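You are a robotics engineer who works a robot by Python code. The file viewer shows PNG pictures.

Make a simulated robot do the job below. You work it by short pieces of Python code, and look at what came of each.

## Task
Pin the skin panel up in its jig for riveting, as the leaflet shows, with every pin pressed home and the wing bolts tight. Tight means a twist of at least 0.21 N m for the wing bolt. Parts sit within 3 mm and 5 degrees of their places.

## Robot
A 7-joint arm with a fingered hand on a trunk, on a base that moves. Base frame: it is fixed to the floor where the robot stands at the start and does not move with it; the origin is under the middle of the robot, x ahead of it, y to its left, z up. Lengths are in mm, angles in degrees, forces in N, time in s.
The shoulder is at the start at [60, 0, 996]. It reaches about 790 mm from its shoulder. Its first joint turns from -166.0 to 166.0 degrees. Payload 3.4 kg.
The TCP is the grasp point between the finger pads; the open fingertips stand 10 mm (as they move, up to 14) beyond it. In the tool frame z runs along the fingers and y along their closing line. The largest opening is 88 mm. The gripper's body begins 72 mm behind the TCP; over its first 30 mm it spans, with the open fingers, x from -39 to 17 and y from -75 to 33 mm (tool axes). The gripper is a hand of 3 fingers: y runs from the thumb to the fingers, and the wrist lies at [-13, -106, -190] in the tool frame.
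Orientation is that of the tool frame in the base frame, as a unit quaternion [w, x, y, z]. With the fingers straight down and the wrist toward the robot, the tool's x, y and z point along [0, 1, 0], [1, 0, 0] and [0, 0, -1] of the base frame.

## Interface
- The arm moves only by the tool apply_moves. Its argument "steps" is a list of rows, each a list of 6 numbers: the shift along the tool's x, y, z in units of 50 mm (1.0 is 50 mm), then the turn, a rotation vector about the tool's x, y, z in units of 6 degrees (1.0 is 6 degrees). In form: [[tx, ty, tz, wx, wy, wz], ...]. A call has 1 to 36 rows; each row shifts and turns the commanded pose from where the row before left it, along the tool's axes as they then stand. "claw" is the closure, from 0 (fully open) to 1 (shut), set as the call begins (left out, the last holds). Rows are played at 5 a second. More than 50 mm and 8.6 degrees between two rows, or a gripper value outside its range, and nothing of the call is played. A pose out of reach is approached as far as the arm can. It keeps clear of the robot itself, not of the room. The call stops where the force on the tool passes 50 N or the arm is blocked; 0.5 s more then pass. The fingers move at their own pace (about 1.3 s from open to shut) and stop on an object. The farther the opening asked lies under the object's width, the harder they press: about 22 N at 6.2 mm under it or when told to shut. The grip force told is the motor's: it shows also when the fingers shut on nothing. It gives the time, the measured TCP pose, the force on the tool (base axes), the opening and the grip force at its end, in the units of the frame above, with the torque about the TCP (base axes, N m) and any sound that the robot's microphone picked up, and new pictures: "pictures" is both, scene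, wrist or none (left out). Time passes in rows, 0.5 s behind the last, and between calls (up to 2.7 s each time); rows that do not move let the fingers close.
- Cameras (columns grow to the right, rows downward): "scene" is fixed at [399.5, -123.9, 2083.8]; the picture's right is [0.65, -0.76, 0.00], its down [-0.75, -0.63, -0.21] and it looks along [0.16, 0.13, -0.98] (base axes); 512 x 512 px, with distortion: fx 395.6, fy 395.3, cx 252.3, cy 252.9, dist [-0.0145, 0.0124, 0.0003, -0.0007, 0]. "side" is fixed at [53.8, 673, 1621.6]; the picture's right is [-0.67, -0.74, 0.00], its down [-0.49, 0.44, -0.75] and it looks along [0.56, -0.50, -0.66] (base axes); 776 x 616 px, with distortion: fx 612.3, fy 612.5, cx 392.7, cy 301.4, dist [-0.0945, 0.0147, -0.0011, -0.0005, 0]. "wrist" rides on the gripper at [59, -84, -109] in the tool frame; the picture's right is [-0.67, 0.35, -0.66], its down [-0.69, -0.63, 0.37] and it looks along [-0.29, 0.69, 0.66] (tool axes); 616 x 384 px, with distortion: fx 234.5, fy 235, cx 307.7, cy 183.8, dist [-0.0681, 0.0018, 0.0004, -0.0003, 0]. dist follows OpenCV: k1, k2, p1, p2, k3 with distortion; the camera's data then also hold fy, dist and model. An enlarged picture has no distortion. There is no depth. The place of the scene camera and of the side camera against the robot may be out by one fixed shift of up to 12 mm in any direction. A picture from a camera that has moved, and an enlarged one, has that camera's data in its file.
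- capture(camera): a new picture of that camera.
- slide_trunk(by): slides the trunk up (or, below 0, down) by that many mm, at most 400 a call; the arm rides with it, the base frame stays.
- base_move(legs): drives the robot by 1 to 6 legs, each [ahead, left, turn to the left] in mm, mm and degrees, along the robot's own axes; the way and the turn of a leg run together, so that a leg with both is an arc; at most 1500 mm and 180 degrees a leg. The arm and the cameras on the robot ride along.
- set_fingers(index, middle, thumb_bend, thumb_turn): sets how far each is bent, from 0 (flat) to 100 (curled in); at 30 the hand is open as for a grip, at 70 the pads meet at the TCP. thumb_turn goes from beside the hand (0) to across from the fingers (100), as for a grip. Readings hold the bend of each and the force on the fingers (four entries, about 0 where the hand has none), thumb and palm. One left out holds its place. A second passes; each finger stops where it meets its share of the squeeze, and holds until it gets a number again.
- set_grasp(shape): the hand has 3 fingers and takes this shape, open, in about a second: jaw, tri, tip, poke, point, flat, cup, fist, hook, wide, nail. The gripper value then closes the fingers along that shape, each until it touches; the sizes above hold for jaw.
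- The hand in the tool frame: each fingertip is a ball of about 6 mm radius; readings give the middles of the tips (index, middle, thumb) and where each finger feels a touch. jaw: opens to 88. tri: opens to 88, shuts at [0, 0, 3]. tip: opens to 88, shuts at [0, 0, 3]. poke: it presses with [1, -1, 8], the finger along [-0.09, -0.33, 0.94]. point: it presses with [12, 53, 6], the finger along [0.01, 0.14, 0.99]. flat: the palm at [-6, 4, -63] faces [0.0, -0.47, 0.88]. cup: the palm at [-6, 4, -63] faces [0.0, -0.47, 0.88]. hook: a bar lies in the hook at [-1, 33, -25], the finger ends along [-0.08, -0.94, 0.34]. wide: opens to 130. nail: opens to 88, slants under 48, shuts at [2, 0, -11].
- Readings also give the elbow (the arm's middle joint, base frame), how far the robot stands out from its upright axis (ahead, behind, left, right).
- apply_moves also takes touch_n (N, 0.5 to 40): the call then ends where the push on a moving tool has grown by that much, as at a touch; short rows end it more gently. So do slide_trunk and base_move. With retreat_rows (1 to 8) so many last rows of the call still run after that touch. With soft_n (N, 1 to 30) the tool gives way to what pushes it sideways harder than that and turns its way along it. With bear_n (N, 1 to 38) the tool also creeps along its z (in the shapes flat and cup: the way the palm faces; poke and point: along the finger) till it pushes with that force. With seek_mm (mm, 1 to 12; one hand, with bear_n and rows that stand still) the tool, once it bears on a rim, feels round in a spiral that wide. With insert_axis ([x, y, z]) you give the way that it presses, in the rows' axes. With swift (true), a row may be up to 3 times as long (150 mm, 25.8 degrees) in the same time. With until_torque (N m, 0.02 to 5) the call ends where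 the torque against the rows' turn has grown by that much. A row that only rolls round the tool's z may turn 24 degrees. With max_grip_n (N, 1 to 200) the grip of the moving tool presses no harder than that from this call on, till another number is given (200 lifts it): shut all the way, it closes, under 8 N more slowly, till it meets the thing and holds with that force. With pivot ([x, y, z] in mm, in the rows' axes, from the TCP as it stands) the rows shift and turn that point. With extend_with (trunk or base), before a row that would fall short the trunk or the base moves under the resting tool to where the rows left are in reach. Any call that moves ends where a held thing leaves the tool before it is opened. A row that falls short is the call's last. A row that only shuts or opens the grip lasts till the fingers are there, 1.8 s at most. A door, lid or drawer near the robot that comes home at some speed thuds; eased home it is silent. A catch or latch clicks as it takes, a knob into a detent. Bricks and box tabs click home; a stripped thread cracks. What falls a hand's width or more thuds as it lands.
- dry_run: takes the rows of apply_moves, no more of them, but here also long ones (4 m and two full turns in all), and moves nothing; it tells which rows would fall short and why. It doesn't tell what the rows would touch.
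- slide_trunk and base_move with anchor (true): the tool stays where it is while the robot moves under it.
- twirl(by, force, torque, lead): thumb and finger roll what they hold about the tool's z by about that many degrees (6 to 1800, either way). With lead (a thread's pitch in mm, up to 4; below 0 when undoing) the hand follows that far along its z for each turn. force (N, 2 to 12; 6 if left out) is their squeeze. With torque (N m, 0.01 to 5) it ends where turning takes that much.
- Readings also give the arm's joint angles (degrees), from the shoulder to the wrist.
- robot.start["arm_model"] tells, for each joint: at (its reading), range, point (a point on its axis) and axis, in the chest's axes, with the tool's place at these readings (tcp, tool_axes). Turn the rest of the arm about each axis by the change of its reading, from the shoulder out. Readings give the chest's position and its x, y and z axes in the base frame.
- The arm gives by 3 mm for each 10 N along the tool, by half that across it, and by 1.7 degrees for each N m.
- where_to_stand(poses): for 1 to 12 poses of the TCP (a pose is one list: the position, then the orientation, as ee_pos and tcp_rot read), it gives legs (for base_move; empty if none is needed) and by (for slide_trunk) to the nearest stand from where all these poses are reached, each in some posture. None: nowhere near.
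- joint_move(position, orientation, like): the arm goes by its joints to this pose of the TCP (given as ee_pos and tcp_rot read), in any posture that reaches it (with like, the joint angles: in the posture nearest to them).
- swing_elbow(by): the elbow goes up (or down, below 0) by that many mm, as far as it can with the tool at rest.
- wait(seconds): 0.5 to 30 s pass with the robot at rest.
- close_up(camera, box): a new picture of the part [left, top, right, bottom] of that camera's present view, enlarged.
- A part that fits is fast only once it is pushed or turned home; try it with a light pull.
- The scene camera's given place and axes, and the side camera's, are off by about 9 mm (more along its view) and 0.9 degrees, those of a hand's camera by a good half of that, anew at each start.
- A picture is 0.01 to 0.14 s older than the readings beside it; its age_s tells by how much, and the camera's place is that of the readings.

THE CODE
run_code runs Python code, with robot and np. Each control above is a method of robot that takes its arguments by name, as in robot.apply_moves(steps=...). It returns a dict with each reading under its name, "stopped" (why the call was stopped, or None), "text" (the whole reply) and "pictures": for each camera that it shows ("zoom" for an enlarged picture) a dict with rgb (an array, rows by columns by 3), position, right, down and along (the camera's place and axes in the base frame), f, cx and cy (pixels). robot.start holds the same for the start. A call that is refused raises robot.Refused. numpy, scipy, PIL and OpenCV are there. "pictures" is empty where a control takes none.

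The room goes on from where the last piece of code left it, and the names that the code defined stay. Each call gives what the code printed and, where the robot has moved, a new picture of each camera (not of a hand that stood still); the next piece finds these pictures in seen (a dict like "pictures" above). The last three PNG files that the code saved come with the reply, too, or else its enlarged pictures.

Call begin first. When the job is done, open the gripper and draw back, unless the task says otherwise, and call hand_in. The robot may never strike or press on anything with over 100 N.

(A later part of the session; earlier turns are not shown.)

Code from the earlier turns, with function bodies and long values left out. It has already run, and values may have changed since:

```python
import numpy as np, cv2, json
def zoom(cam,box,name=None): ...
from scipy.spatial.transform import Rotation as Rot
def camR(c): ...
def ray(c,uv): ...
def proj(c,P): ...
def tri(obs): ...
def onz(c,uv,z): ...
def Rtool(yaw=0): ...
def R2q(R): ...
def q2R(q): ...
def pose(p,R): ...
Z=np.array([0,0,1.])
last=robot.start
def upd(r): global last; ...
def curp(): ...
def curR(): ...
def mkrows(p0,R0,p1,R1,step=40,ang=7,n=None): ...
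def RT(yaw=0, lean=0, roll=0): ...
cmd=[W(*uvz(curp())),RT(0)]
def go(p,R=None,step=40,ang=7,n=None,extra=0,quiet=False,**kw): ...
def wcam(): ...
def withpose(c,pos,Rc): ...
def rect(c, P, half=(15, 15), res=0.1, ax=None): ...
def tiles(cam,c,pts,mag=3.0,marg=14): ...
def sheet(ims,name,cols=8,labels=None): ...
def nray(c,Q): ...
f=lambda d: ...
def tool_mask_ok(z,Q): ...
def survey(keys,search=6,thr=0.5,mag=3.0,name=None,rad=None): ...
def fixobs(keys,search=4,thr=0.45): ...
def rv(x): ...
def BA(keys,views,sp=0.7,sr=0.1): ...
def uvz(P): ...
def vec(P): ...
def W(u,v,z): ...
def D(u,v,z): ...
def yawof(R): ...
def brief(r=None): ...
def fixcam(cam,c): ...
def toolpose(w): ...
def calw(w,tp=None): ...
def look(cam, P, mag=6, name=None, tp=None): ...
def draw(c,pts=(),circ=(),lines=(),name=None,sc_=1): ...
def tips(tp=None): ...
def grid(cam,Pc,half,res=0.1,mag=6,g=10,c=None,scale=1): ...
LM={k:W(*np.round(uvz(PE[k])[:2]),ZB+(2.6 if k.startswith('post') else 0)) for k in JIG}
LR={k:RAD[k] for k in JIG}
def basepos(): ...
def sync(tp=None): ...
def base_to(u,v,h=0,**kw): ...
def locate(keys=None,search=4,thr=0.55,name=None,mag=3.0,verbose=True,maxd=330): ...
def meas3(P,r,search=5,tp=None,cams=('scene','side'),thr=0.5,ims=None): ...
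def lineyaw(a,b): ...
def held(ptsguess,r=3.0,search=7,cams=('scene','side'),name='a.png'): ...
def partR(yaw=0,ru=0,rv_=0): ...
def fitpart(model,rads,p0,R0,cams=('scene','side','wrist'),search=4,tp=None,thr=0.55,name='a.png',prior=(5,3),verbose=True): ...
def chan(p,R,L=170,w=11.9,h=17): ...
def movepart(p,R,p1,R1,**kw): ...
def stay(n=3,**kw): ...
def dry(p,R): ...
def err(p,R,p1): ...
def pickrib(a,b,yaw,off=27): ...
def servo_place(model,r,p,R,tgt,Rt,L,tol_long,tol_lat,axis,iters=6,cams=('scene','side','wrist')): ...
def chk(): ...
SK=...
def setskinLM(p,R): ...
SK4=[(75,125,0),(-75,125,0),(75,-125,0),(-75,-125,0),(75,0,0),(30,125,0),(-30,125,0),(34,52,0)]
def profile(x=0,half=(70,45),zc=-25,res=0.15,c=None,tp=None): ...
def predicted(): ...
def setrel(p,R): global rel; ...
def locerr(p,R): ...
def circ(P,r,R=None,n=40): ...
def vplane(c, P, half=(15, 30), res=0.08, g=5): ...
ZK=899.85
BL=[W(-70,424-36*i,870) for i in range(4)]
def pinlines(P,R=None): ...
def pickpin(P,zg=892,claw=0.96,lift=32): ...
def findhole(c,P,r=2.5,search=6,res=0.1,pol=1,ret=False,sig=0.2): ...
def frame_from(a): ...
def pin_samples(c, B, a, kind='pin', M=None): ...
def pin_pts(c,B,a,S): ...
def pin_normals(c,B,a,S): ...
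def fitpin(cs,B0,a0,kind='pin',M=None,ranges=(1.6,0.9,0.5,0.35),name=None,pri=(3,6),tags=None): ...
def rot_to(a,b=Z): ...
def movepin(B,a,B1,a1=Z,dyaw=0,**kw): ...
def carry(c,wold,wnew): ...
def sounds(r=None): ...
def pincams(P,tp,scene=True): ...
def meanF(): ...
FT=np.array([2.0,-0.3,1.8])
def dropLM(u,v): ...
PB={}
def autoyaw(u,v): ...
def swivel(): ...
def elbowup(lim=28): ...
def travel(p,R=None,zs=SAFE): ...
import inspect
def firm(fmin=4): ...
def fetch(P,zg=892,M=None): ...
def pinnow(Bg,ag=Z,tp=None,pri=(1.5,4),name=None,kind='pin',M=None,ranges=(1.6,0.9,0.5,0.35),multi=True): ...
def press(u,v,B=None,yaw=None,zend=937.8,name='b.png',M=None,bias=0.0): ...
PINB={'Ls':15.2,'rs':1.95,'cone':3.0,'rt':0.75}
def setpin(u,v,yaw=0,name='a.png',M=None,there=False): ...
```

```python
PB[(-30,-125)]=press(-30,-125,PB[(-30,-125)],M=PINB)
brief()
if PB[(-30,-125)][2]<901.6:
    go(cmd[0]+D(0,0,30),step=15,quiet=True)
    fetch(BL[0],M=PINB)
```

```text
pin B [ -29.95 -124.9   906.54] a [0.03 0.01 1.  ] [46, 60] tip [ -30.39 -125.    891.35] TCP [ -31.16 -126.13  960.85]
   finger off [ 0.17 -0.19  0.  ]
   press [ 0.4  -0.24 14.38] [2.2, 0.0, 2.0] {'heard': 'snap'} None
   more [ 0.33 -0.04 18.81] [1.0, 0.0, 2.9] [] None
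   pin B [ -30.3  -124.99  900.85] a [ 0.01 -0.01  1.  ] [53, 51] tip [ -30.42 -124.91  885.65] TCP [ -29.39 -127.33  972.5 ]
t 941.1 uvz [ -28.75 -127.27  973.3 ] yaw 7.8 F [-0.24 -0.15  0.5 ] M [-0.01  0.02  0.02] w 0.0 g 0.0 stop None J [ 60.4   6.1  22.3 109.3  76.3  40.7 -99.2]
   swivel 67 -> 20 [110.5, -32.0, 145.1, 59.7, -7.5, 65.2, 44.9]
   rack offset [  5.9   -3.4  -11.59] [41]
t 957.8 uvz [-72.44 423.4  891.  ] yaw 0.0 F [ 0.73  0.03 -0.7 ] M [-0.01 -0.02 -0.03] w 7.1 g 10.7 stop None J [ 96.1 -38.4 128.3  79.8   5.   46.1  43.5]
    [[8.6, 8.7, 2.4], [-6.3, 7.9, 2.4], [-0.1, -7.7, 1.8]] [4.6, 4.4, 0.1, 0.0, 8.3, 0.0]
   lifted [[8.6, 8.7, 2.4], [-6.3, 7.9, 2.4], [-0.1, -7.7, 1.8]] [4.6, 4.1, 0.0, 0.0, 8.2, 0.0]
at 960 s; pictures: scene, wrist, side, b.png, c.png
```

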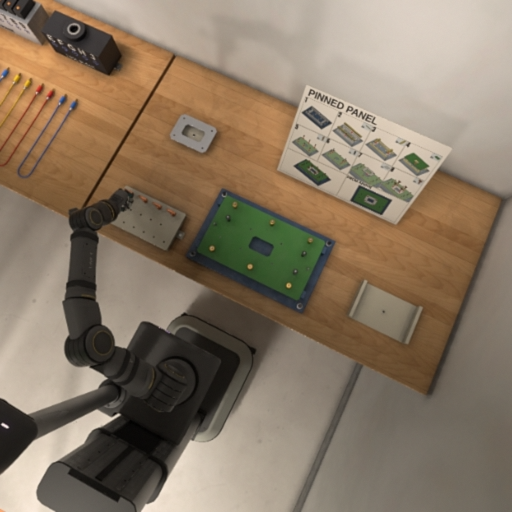

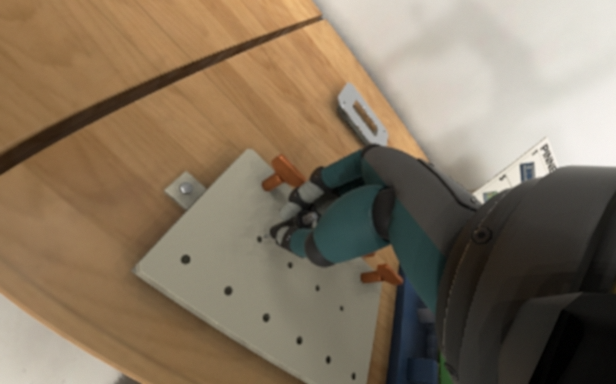

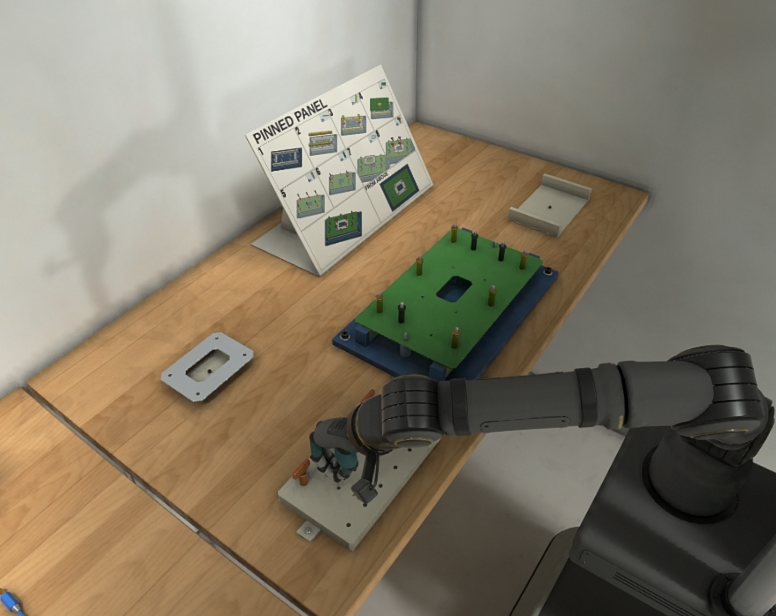

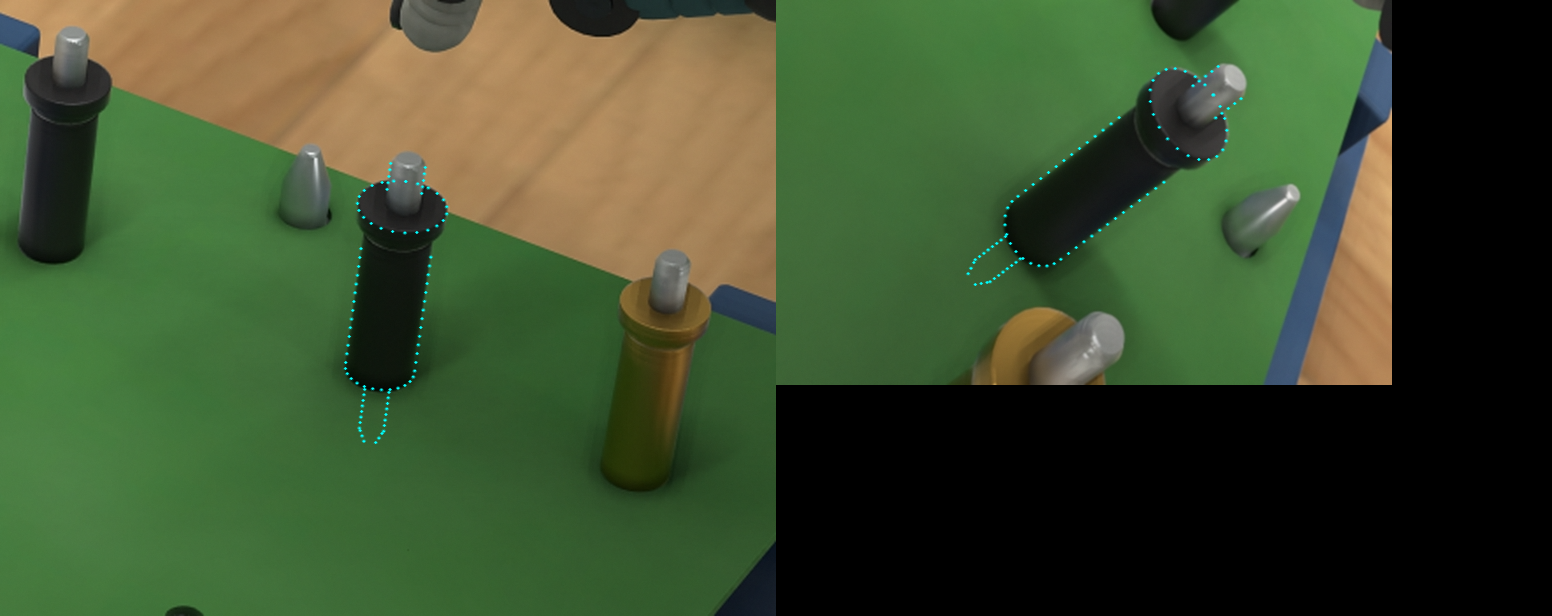

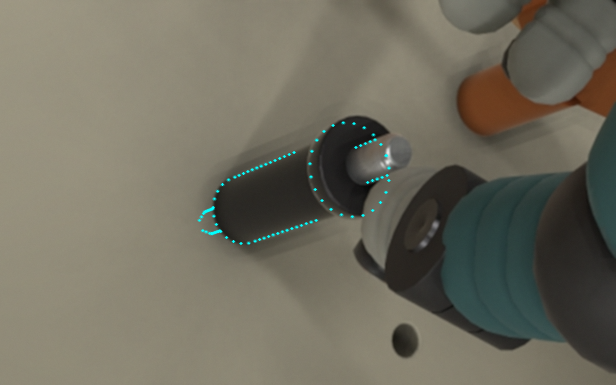

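```python
go(W(-71,424,1000),step=20)
print(dry(W(-30,125,1000),RT(20))[:300])
travel(W(-30,125,1000),RT(20));brief();print(swivel())
```

```text
t 961.5 uvz [-72.39 423.18 998.1 ] yaw 0.0 F [0.47 0.71 0.4 ] M [-0.01 -0.01 -0.01] w 7.1 g 10.8 stop None J [ 98.9 -36.9 123.4  61.9   8.9  64.2  37.1]
every row is in reach
fingertips at the last pose, as now bent (base frame): [[553.0, 156.0, 997.0], [562.0, 144.0, 997.0], [545.0, 141.0, 997.0]]
t 964.8 uvz [-31.41 125.23 999.9 ] yaw 20.0 F [-0.97  0.23 -0.4 ] M [-0.04  0.03  0.02] w 6.6 g 7.9 stop None J [113.3  -4.6 112.9  95.7  21.2  48.6 -28.5]
4.89628369182362
at 965 s; pictures: scene, wrist, side
```

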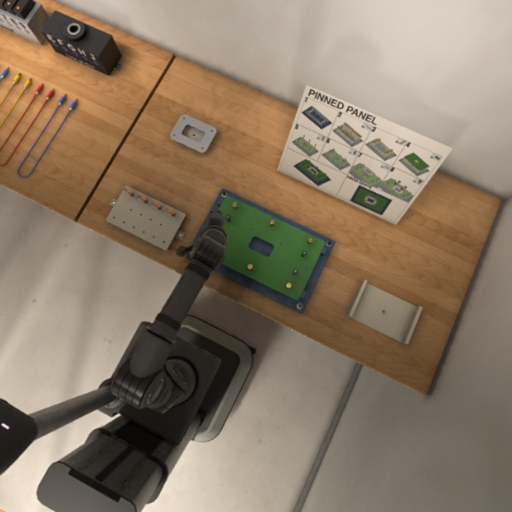

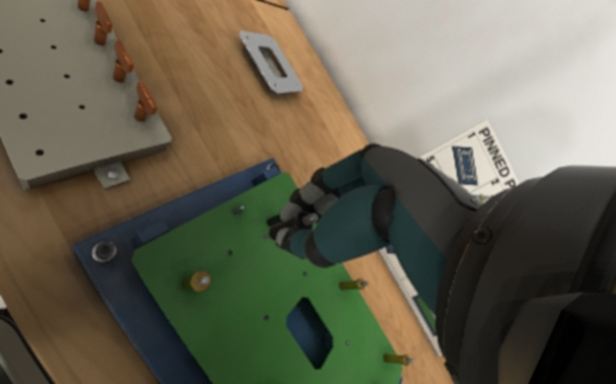

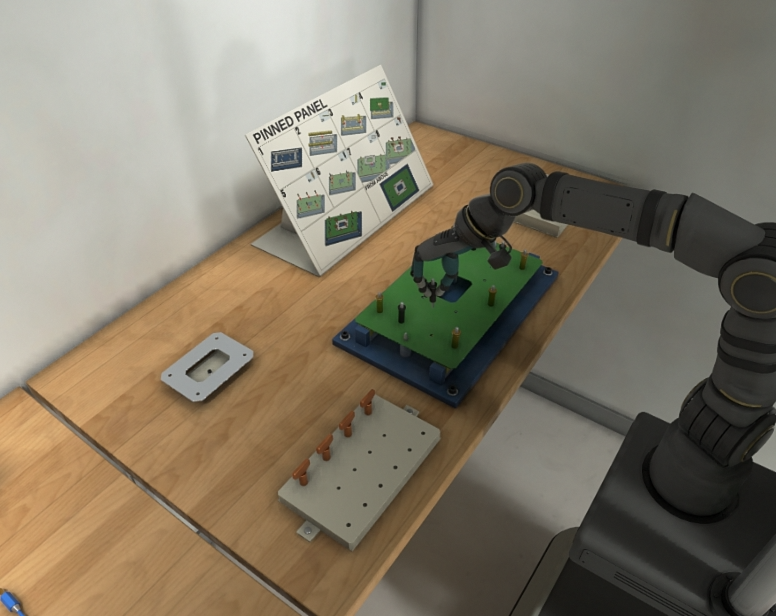

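```python
PB[(-30,125)]=setpin(-30,125,20,M=PINB)
brief()
```

```text
pin B [-31.01 124.54 923.2 ] a [0.04 0.02 1.  ] [53, 53] tip [-31.65 124.31 908.02] TCP [-31.14 123.7  943.34]
   pin B [-30.84 125.86 917.08] a [ 0.01 -0.    1.  ] [64, 59] tip [-30.96 125.88 901.88] TCP [-31.77 124.23 936.89]
   pin B [-30.52 125.62 916.49] a [-0.   -0.02  1.  ] [66, 55] tip [-30.5  125.95 901.3 ] TCP [-31.36 123.79 936.93]
   pin B [-29.49 124.45 917.83] a [0.   0.02 1.  ] [66, 61] tip [-29.55 124.07 902.63] TCP [-30.48 123.64 937.94]
   pin B [-30.44 125.15 917.86] a [ 0.03 -0.    1.  ] [59, 60] tip [-30.96 125.18 902.67] TCP [-31.08 123.25 937.65]
   pin B [-29.78 124.45 916.03] a [-0.04  0.02  1.  ] [65, 62] tip [-29.22 124.18 900.84] TCP [-31.55 123.35 936.05]
Traceback (most recent call last):
  File "code125", line 1, in <module>
    PB[(-30,125)]=setpin(-30,125,20,M=PINB)
                  ~~~~~~^^^^^^^^^^^^^^^^^^^
  File "code117", line 20, in setpin
    else: raise Exception('not aligned')
          ^^^^^^^^^^^^^^^^^^^^^^^^^^^^^^
Exception: not aligned
at 975 s; pictures: scene, wrist, side, a.png
```

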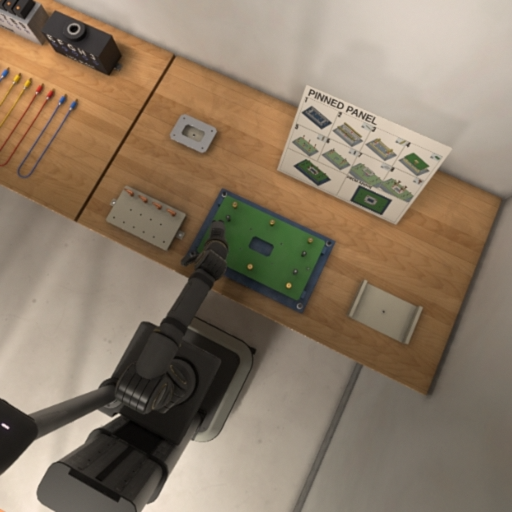

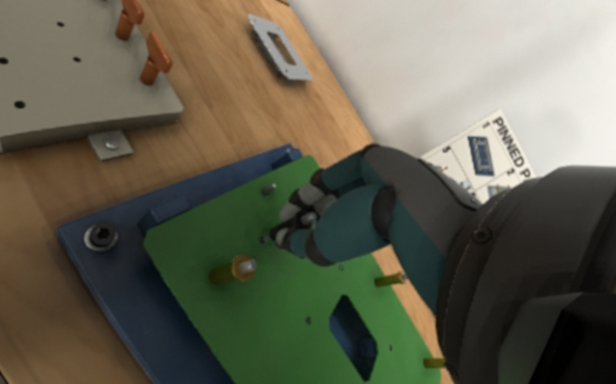

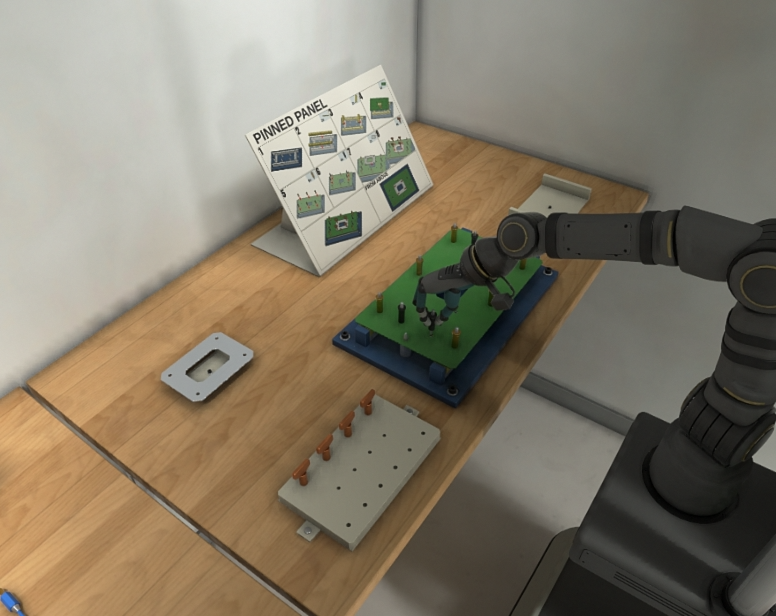

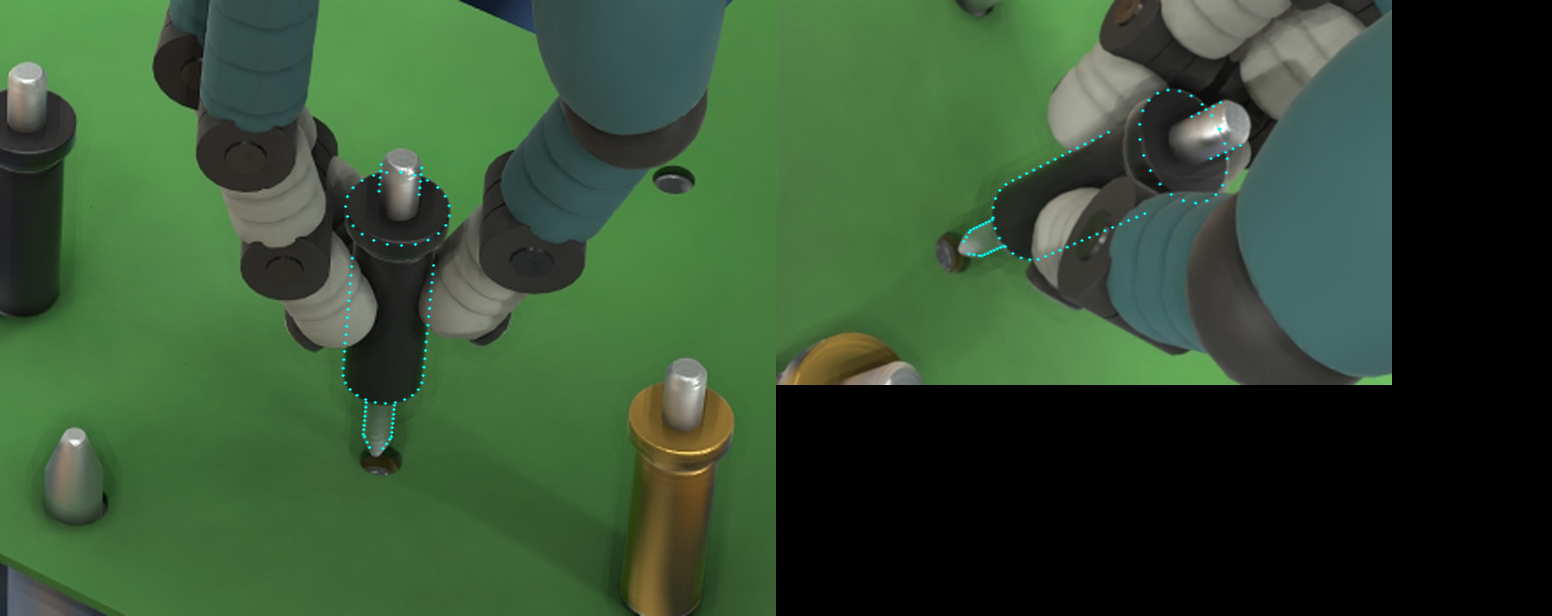

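```python
u,v=-30,125;Hh=W(u,v,ZK);Ls=15.2;M=PINB
B,a,tp=pinnow(W(-29.8,124.45,916),Z,M=M)
e=B-Ls*a-Hh;e[2]=0
r=go(cmd[0]-0.5*e-Z*(B[2]-Ls-ZK+6),step=1,touch_n=5,extra=2,quiet=True);print('   ',meanF(),r['stopped'],last['finger forces'])
dropLM(u,v)
B,a,tp=pinnow(Hh+Z*(Ls-4.5),Z,name='a.png',M=M)
if B[2]-Ls>ZK-2.5 or a[2]<np.cos(np.radians(5)): raise Exception('not in')
e=B+a*20-Hh;e[2]=0
r=go(cmd[0]-0.7*e-Z*7,step=1,touch_n=7,extra=2,quiet=True);print('   ',meanF(),r['stopped'],last['finger forces'],sounds())
B,a,tp=pinnow(Hh+Z*(Ls-8),Z,name='a.png',M=M)
if B[2]-Ls>ZK-6 or a[2]<np.cos(np.radians(5)): raise Exception('shallow')
stay(4,claw=0.77,quiet=True)
go(cmd[0]+D(0,0,48),step=8,quiet=True)
PB[(u,v)]=B
Rp=RT(autoyaw(u,v),27);print(dry(W(u,v,937)-Rp@FT,Rp)[:200])
```

```text
pin B [-29.67 124.47 915.93] a [-0.04  0.02  1.  ] [65, 58] tip [-29.1  124.21 900.74] TCP [-31.56 123.35 936.06]
    [-0.19  0.37  2.95] None [4.2, 2.3, 0.1, 0.1, 4.2, 0.0]
   pin B [-30.6  124.73 911.03] a [-0.04 -0.    1.  ] [58, 53] tip [-30.01 124.77 895.84] TCP [-31.83 123.35 930.31]
    [-0.23 -0.01  6.1 ] None [5.0, 2.8, 0.0, 0.0, 5.7, 0.1] []
   pin B [-30.11 124.79 906.41] a [-0.    0.01  1.  ] [42, 44] tip [-30.05 124.67 891.21] TCP [-31.03 123.51 924.87]
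every row is in reach
fingertips at the last pose, as now bent (base frame): [[555.0, 162.0, 944.0], [567.0, 153.0, 943.0], [543.0, 134.0, 930.0]]
at 985 s; pictures: scene, wrist, side, a.png
```

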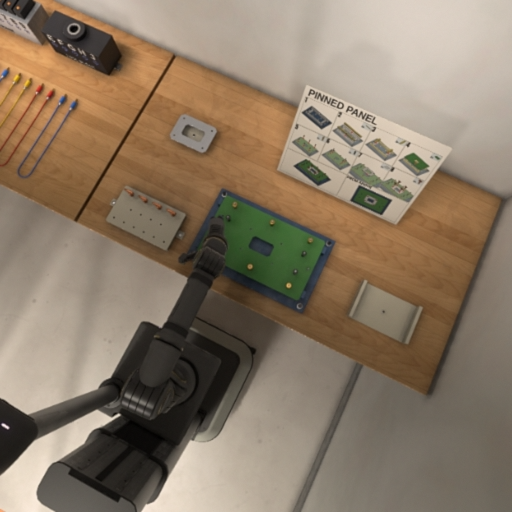

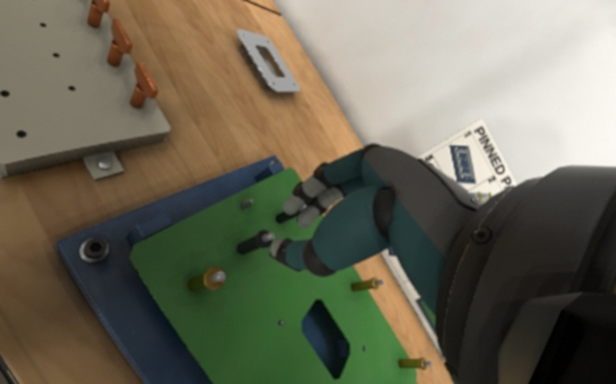

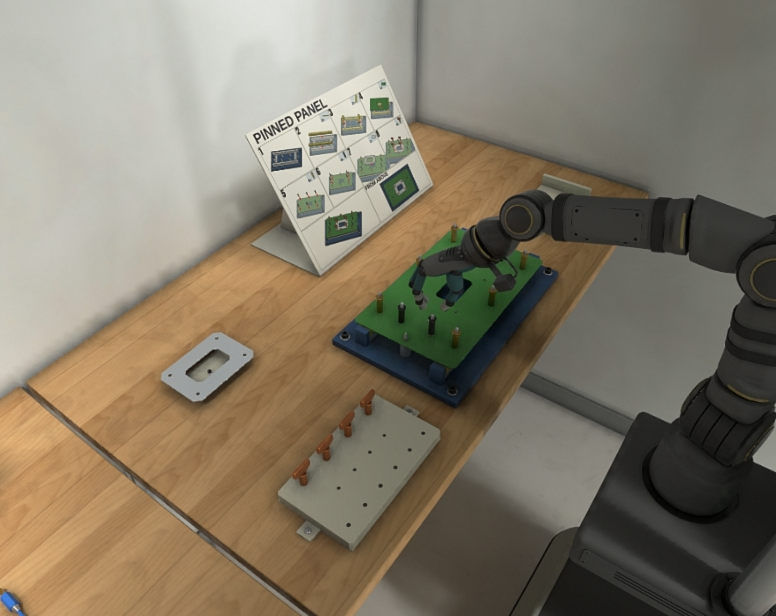

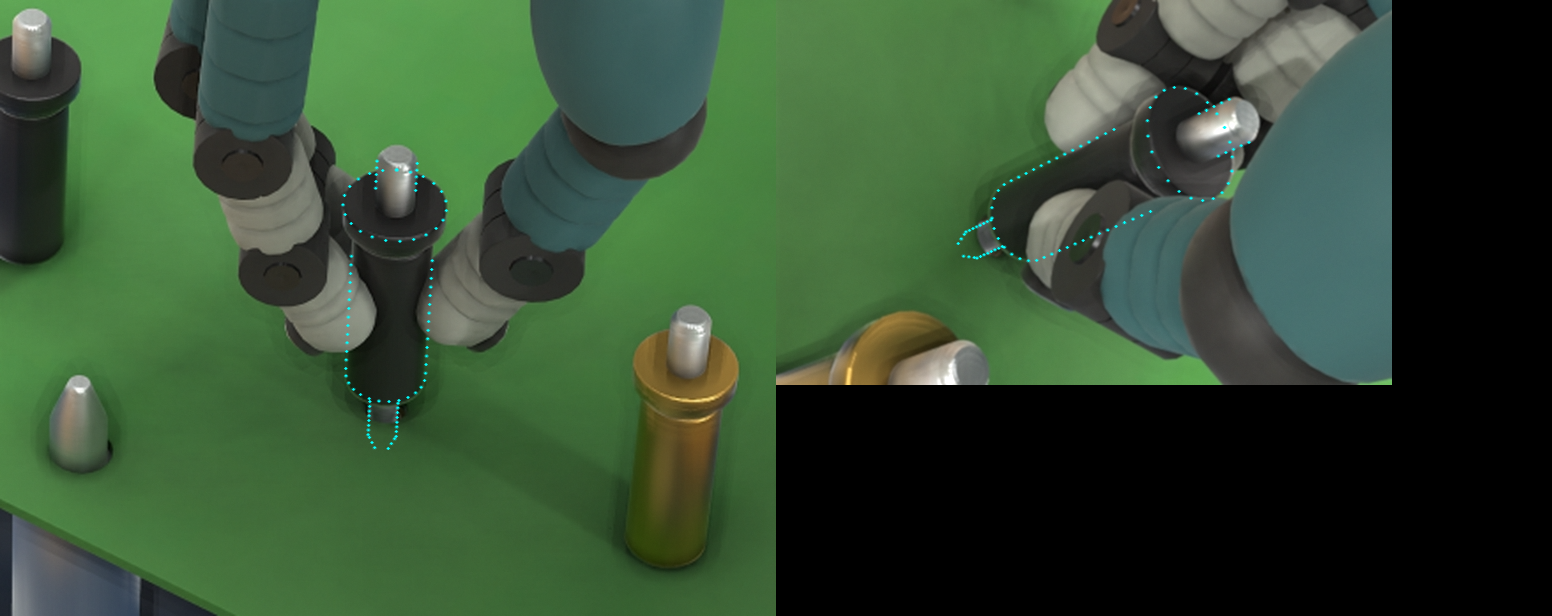

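```python
PB[(-30,125)]=press(-30,125,PB[(-30,125)],M=PINB)
brief()
```

```text
pin B [-30.03 124.66 906.42] a [-0.01  0.    1.  ] [64, 53] tip [-29.91 124.64 891.23] TCP [-28.6  125.06 960.79]
   finger off [-0.51 -0.76  0.  ]
   press [-0.35 -0.73 14.36] [2.4, 2.4, 3.1] {'heard': 'snap'} None
   more [-0.75 -0.32 19.85] [2.4, 2.4, 3.1] [] None
   pin B [-30.42 125.14 900.75] a [ 0. -0.  1.] [59, 47] tip [-30.46 125.2  885.55] TCP [-30.22 122.68 972.46]
t 995.7 uvz [-29.04 122.62 973.2 ] yaw 38.4 F [-0.51  0.02  0.1 ] M [ 0.01 -0.03 -0.03] w 0.0 g 0.0 stop None J [ 94.   34.6 100.1 117.   23.4  20.  -66. ]
at 996 s; pictures: scene, wrist, side, b.png
```

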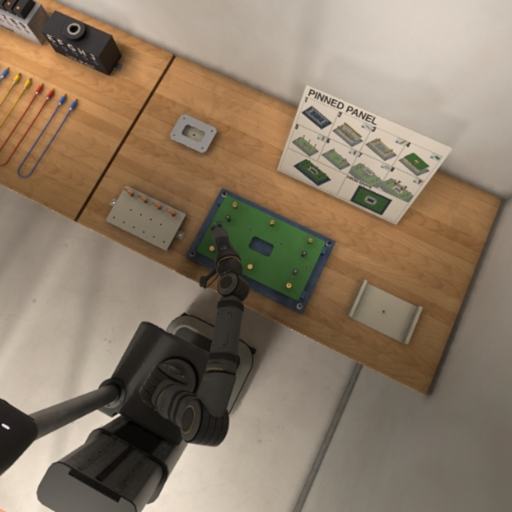

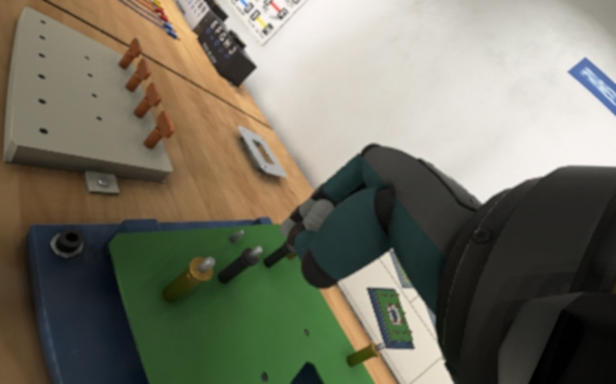

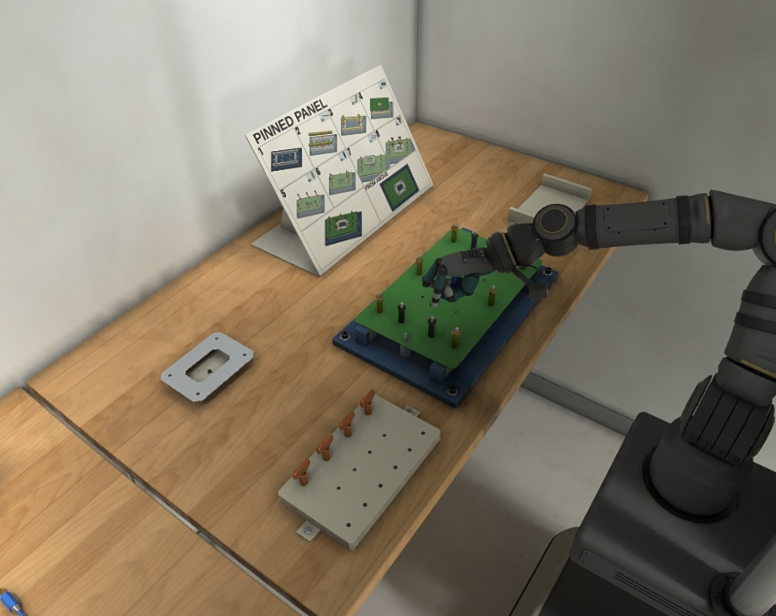

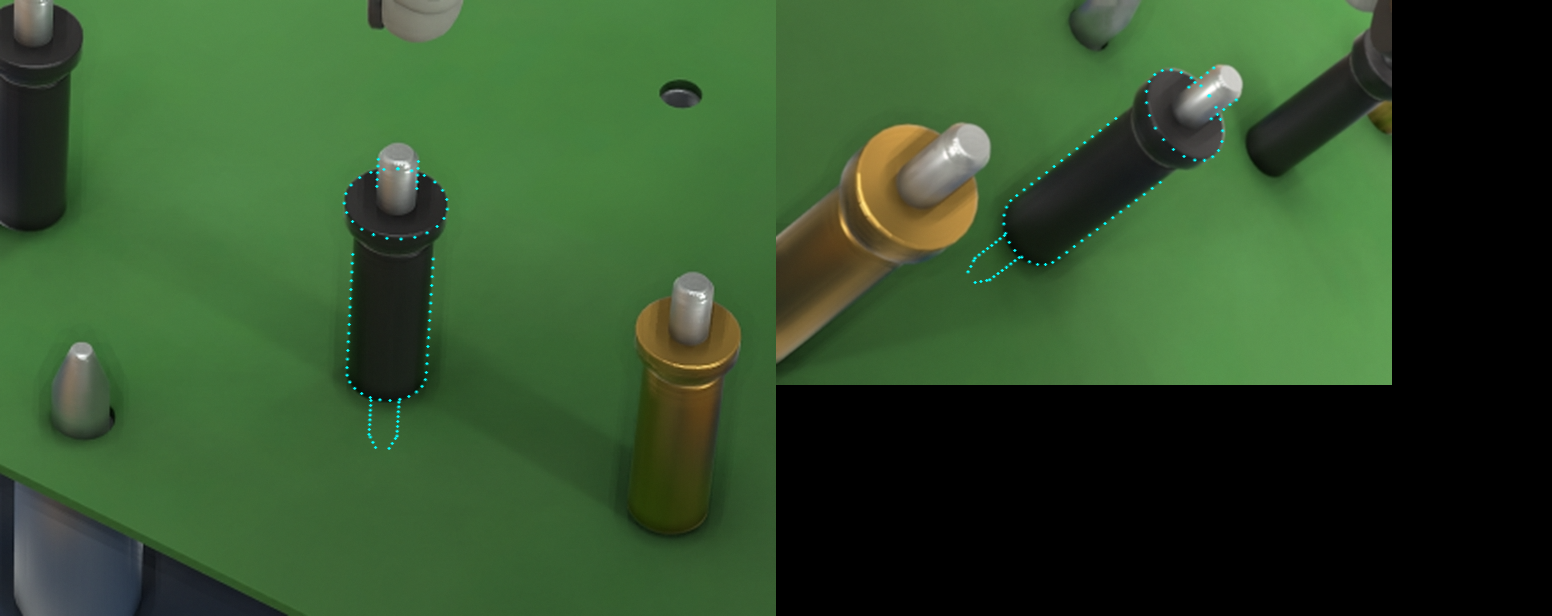

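```python
go(cmd[0]+D(0,0,120),step=25,quiet=True)
go(W(-100,200,1100),RT(10),step=30,ang=6)
def jm(p,R,like=[0,5,0,90,0,55,0]):
    q=Rot.from_matrix(R).as_quat();q=[float(q[3]),float(q[0]),float(q[1]),float(q[2])]
    r=upd(robot.joint_move(position=[float(x) for x in p],orientation=q,like=like));cmd[0]=np.array(p,float);cmd[1]=R;brief();return r
jm(W(-100,300,1110),RT(15))
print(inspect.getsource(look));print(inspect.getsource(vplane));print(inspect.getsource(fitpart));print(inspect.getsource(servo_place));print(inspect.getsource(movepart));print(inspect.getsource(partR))
print(type(SK), type(SK4))
```

```text
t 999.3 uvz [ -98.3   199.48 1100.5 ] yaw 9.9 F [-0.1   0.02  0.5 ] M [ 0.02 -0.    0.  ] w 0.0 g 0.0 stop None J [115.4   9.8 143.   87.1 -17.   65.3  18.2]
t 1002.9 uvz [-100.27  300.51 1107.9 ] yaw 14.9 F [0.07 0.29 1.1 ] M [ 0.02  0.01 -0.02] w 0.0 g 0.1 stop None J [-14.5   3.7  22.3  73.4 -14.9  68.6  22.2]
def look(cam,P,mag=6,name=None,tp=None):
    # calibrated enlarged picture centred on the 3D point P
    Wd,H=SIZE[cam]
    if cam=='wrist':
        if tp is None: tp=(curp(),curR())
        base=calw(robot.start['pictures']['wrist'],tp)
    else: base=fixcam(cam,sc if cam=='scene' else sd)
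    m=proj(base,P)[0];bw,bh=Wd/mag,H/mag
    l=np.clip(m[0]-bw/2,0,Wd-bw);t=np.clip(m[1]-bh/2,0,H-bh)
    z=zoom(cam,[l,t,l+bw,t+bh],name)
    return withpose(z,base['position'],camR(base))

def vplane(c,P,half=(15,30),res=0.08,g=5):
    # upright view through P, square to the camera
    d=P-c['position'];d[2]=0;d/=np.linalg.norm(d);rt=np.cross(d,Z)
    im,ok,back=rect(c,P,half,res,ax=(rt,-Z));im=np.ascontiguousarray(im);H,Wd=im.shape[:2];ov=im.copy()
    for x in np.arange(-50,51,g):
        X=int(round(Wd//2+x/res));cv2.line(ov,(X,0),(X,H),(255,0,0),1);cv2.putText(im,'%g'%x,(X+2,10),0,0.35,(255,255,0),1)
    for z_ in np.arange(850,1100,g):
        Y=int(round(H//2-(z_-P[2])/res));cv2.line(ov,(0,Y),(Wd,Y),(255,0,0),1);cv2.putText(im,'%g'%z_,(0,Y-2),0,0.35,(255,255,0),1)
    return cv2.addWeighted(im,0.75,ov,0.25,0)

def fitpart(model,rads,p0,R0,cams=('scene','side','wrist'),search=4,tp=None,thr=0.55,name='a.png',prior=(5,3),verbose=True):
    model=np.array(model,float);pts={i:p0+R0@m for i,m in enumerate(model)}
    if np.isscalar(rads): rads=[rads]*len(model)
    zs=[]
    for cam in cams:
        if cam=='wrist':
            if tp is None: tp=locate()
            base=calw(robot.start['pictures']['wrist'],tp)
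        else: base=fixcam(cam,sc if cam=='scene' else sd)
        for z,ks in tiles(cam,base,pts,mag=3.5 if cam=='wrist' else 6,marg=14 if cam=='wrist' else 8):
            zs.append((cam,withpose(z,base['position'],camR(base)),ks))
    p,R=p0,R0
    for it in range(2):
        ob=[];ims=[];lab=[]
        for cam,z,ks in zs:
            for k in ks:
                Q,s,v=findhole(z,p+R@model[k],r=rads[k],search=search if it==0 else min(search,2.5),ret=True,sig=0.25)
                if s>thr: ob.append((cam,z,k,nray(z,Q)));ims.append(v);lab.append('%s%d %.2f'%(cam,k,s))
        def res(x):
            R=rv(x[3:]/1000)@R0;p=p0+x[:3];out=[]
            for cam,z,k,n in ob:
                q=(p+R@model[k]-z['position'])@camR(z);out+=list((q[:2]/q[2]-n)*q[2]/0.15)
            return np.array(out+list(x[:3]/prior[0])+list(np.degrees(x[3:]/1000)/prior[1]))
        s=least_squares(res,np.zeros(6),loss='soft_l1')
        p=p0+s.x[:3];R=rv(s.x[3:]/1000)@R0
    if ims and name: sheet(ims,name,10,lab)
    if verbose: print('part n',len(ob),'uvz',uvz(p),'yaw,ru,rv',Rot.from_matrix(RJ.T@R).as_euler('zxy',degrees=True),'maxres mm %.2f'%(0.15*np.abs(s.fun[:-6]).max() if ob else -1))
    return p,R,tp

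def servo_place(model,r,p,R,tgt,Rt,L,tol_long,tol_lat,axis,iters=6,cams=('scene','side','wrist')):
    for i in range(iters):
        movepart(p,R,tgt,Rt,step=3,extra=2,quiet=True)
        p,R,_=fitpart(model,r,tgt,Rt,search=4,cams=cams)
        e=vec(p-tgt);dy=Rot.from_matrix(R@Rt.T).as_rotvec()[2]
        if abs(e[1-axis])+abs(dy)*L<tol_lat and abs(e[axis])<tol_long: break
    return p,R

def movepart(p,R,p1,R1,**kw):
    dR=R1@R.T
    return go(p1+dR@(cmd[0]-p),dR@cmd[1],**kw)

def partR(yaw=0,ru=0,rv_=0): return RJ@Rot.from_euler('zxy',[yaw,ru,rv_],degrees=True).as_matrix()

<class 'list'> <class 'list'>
at 1003 s; pictures: scene, wrist, side
```

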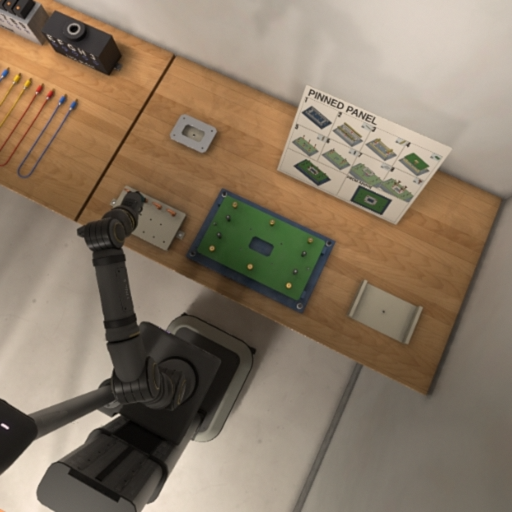

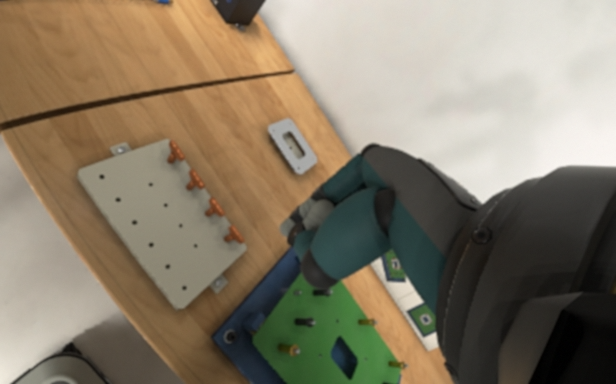

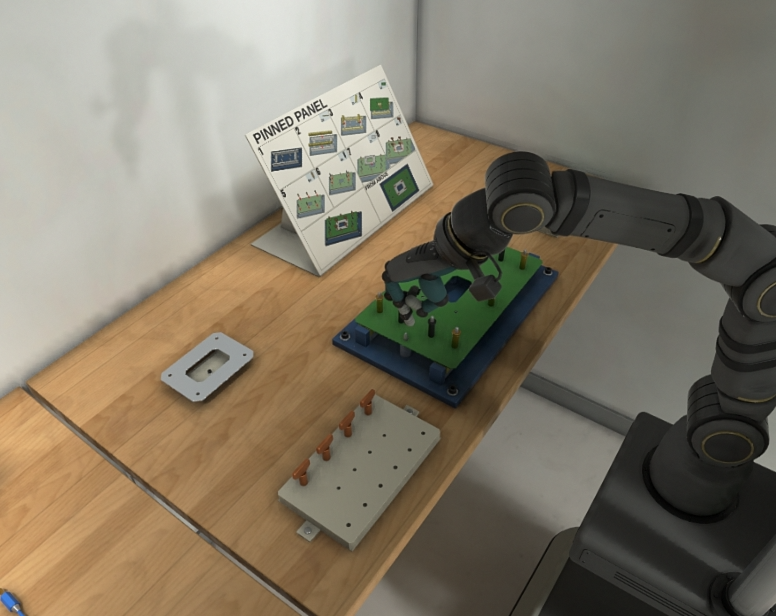

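```python
go(W(-190,500,1010),RT(20),step=35,ang=6,extra=1)
PINS=[(75,125),(75,0),(75,-125),(-75,125),(-75,0),(-75,-125),(30,125),(-30,125),(30,-125),(-30,-125)]
ims=[]
for u,v in PINS:
    P=W(u-0.3,v,920);c=look('side',P,12)
    ims.append(vplane(c,P,half=(12,30),res=0.16))
sheet(ims,'a.png',10,[str(p) for p in PINS])
c1=look('side',W(250,370,871),5);c2=look('scene',W(250,370,871),7)
sheet([c1['rgb'],c2['rgb']],'b.png',2)
z=zoom('side',[320,120,430,250]);sheet([z['rgb']],'c.png',1)
```

```text
t 1005.5 uvz [-189.88  500.69 1010.6 ] yaw 19.9 F [-0.1   0.02 -0.9 ] M [ 0.01 -0.   -0.01] w 0.0 g 0.1 stop None J [-41.9  22.9  30.8  69.7 -41.7  67.4  56.5]
at 1006 s; pictures: scene, wrist, side, a.png, b.png, c.png
```

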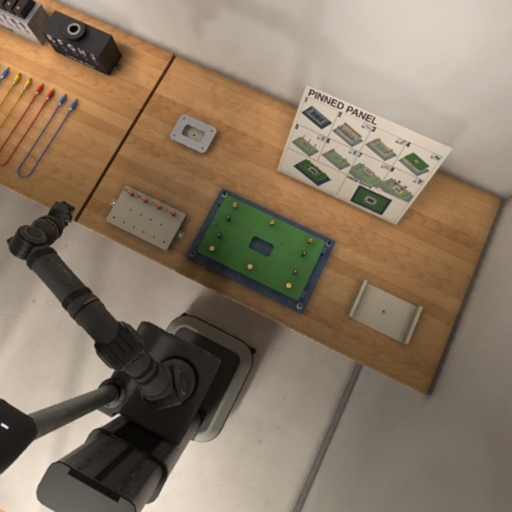

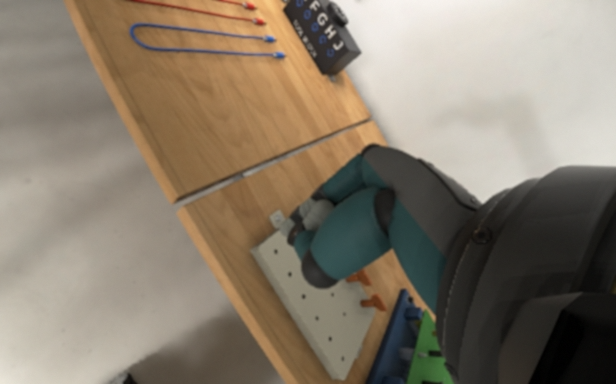

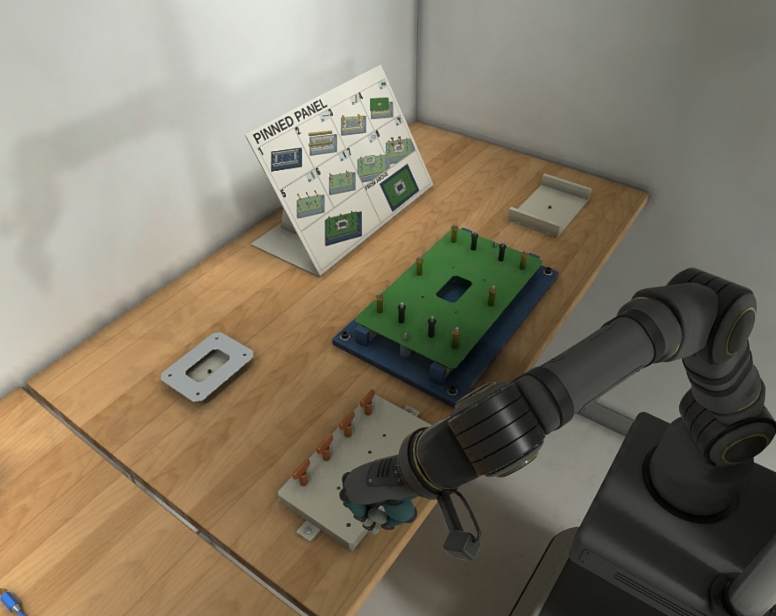

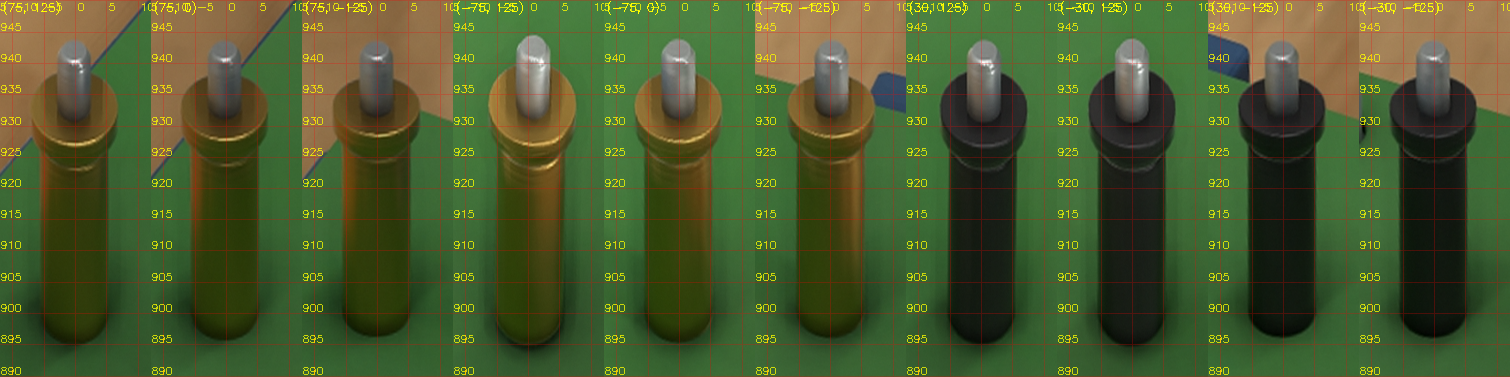

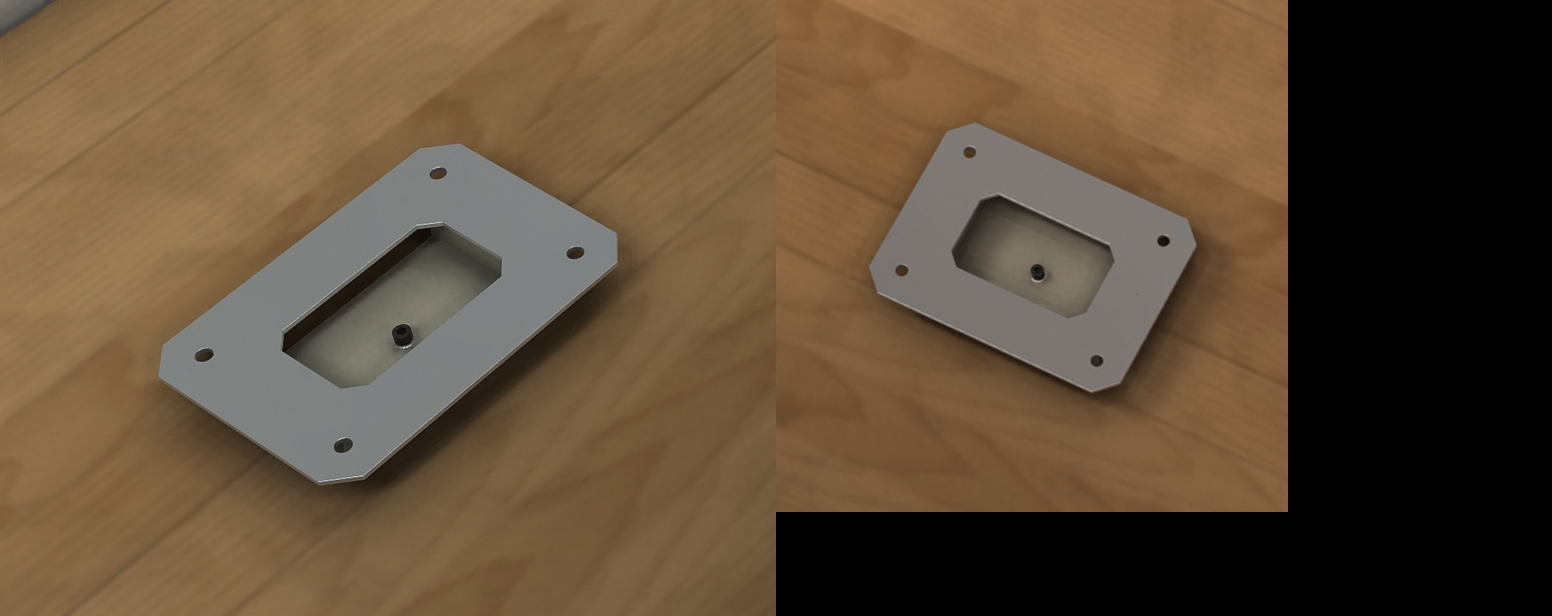

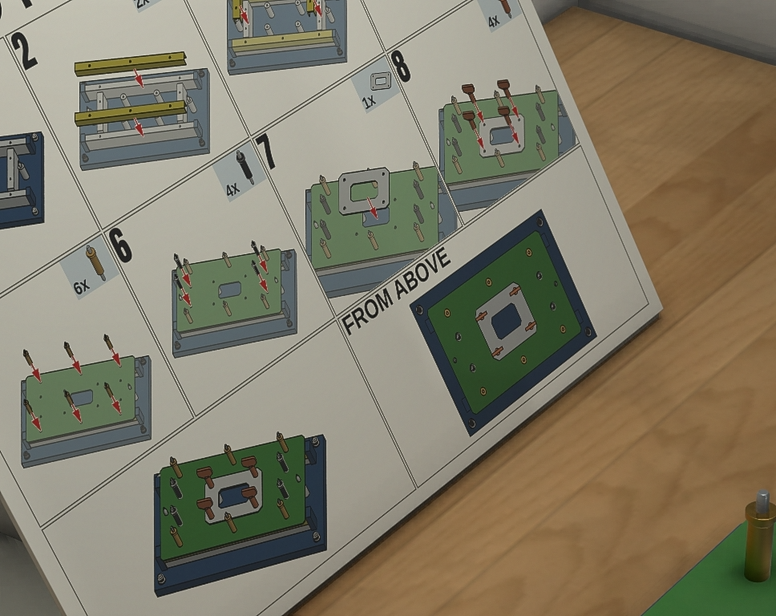

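```python
PB[(-75,125)]=press(-75,125,PB[(-75,125)],zend=936.8)
brief()
ims=[]
for u,v in [(-75,125),(-30,125),(-75,0)]:
    P=W(u-0.3,v,920);c=look('side',P,12)
    ims.append(vplane(c,P,half=(12,30),res=0.1))
sheet(ims,'a.png',10)
```

```text
pin B [-75.44 124.84 901.32] a [-0.01 -0.01  1.  ] [62, 54] tip [-75.27 124.99 886.32] TCP [-74.35 123.19 956.02]
   finger off [0.1 0.6 0. ]
   press [-1.02  0.1  19.77] [1.4, 1.8, 3.1] [] None
   pin B [-75.16 124.76 900.79] a [0. 0. 1.] [57, 54] tip [-75.18 124.74 885.79] TCP [-74.18 122.84 972.67]
t 1016.3 uvz [-74.16 122.53 972.3 ] yaw 39.0 F [ 0.08 -0.53  0.  ] M [0.   0.   0.01] w 0.0 g 0.0 stop None J [-68.1 -33.7 -66.1 126.1  32.8  22.3 -73.3]
at 1016 s; pictures: scene, wrist, side, b.png, a.png
```

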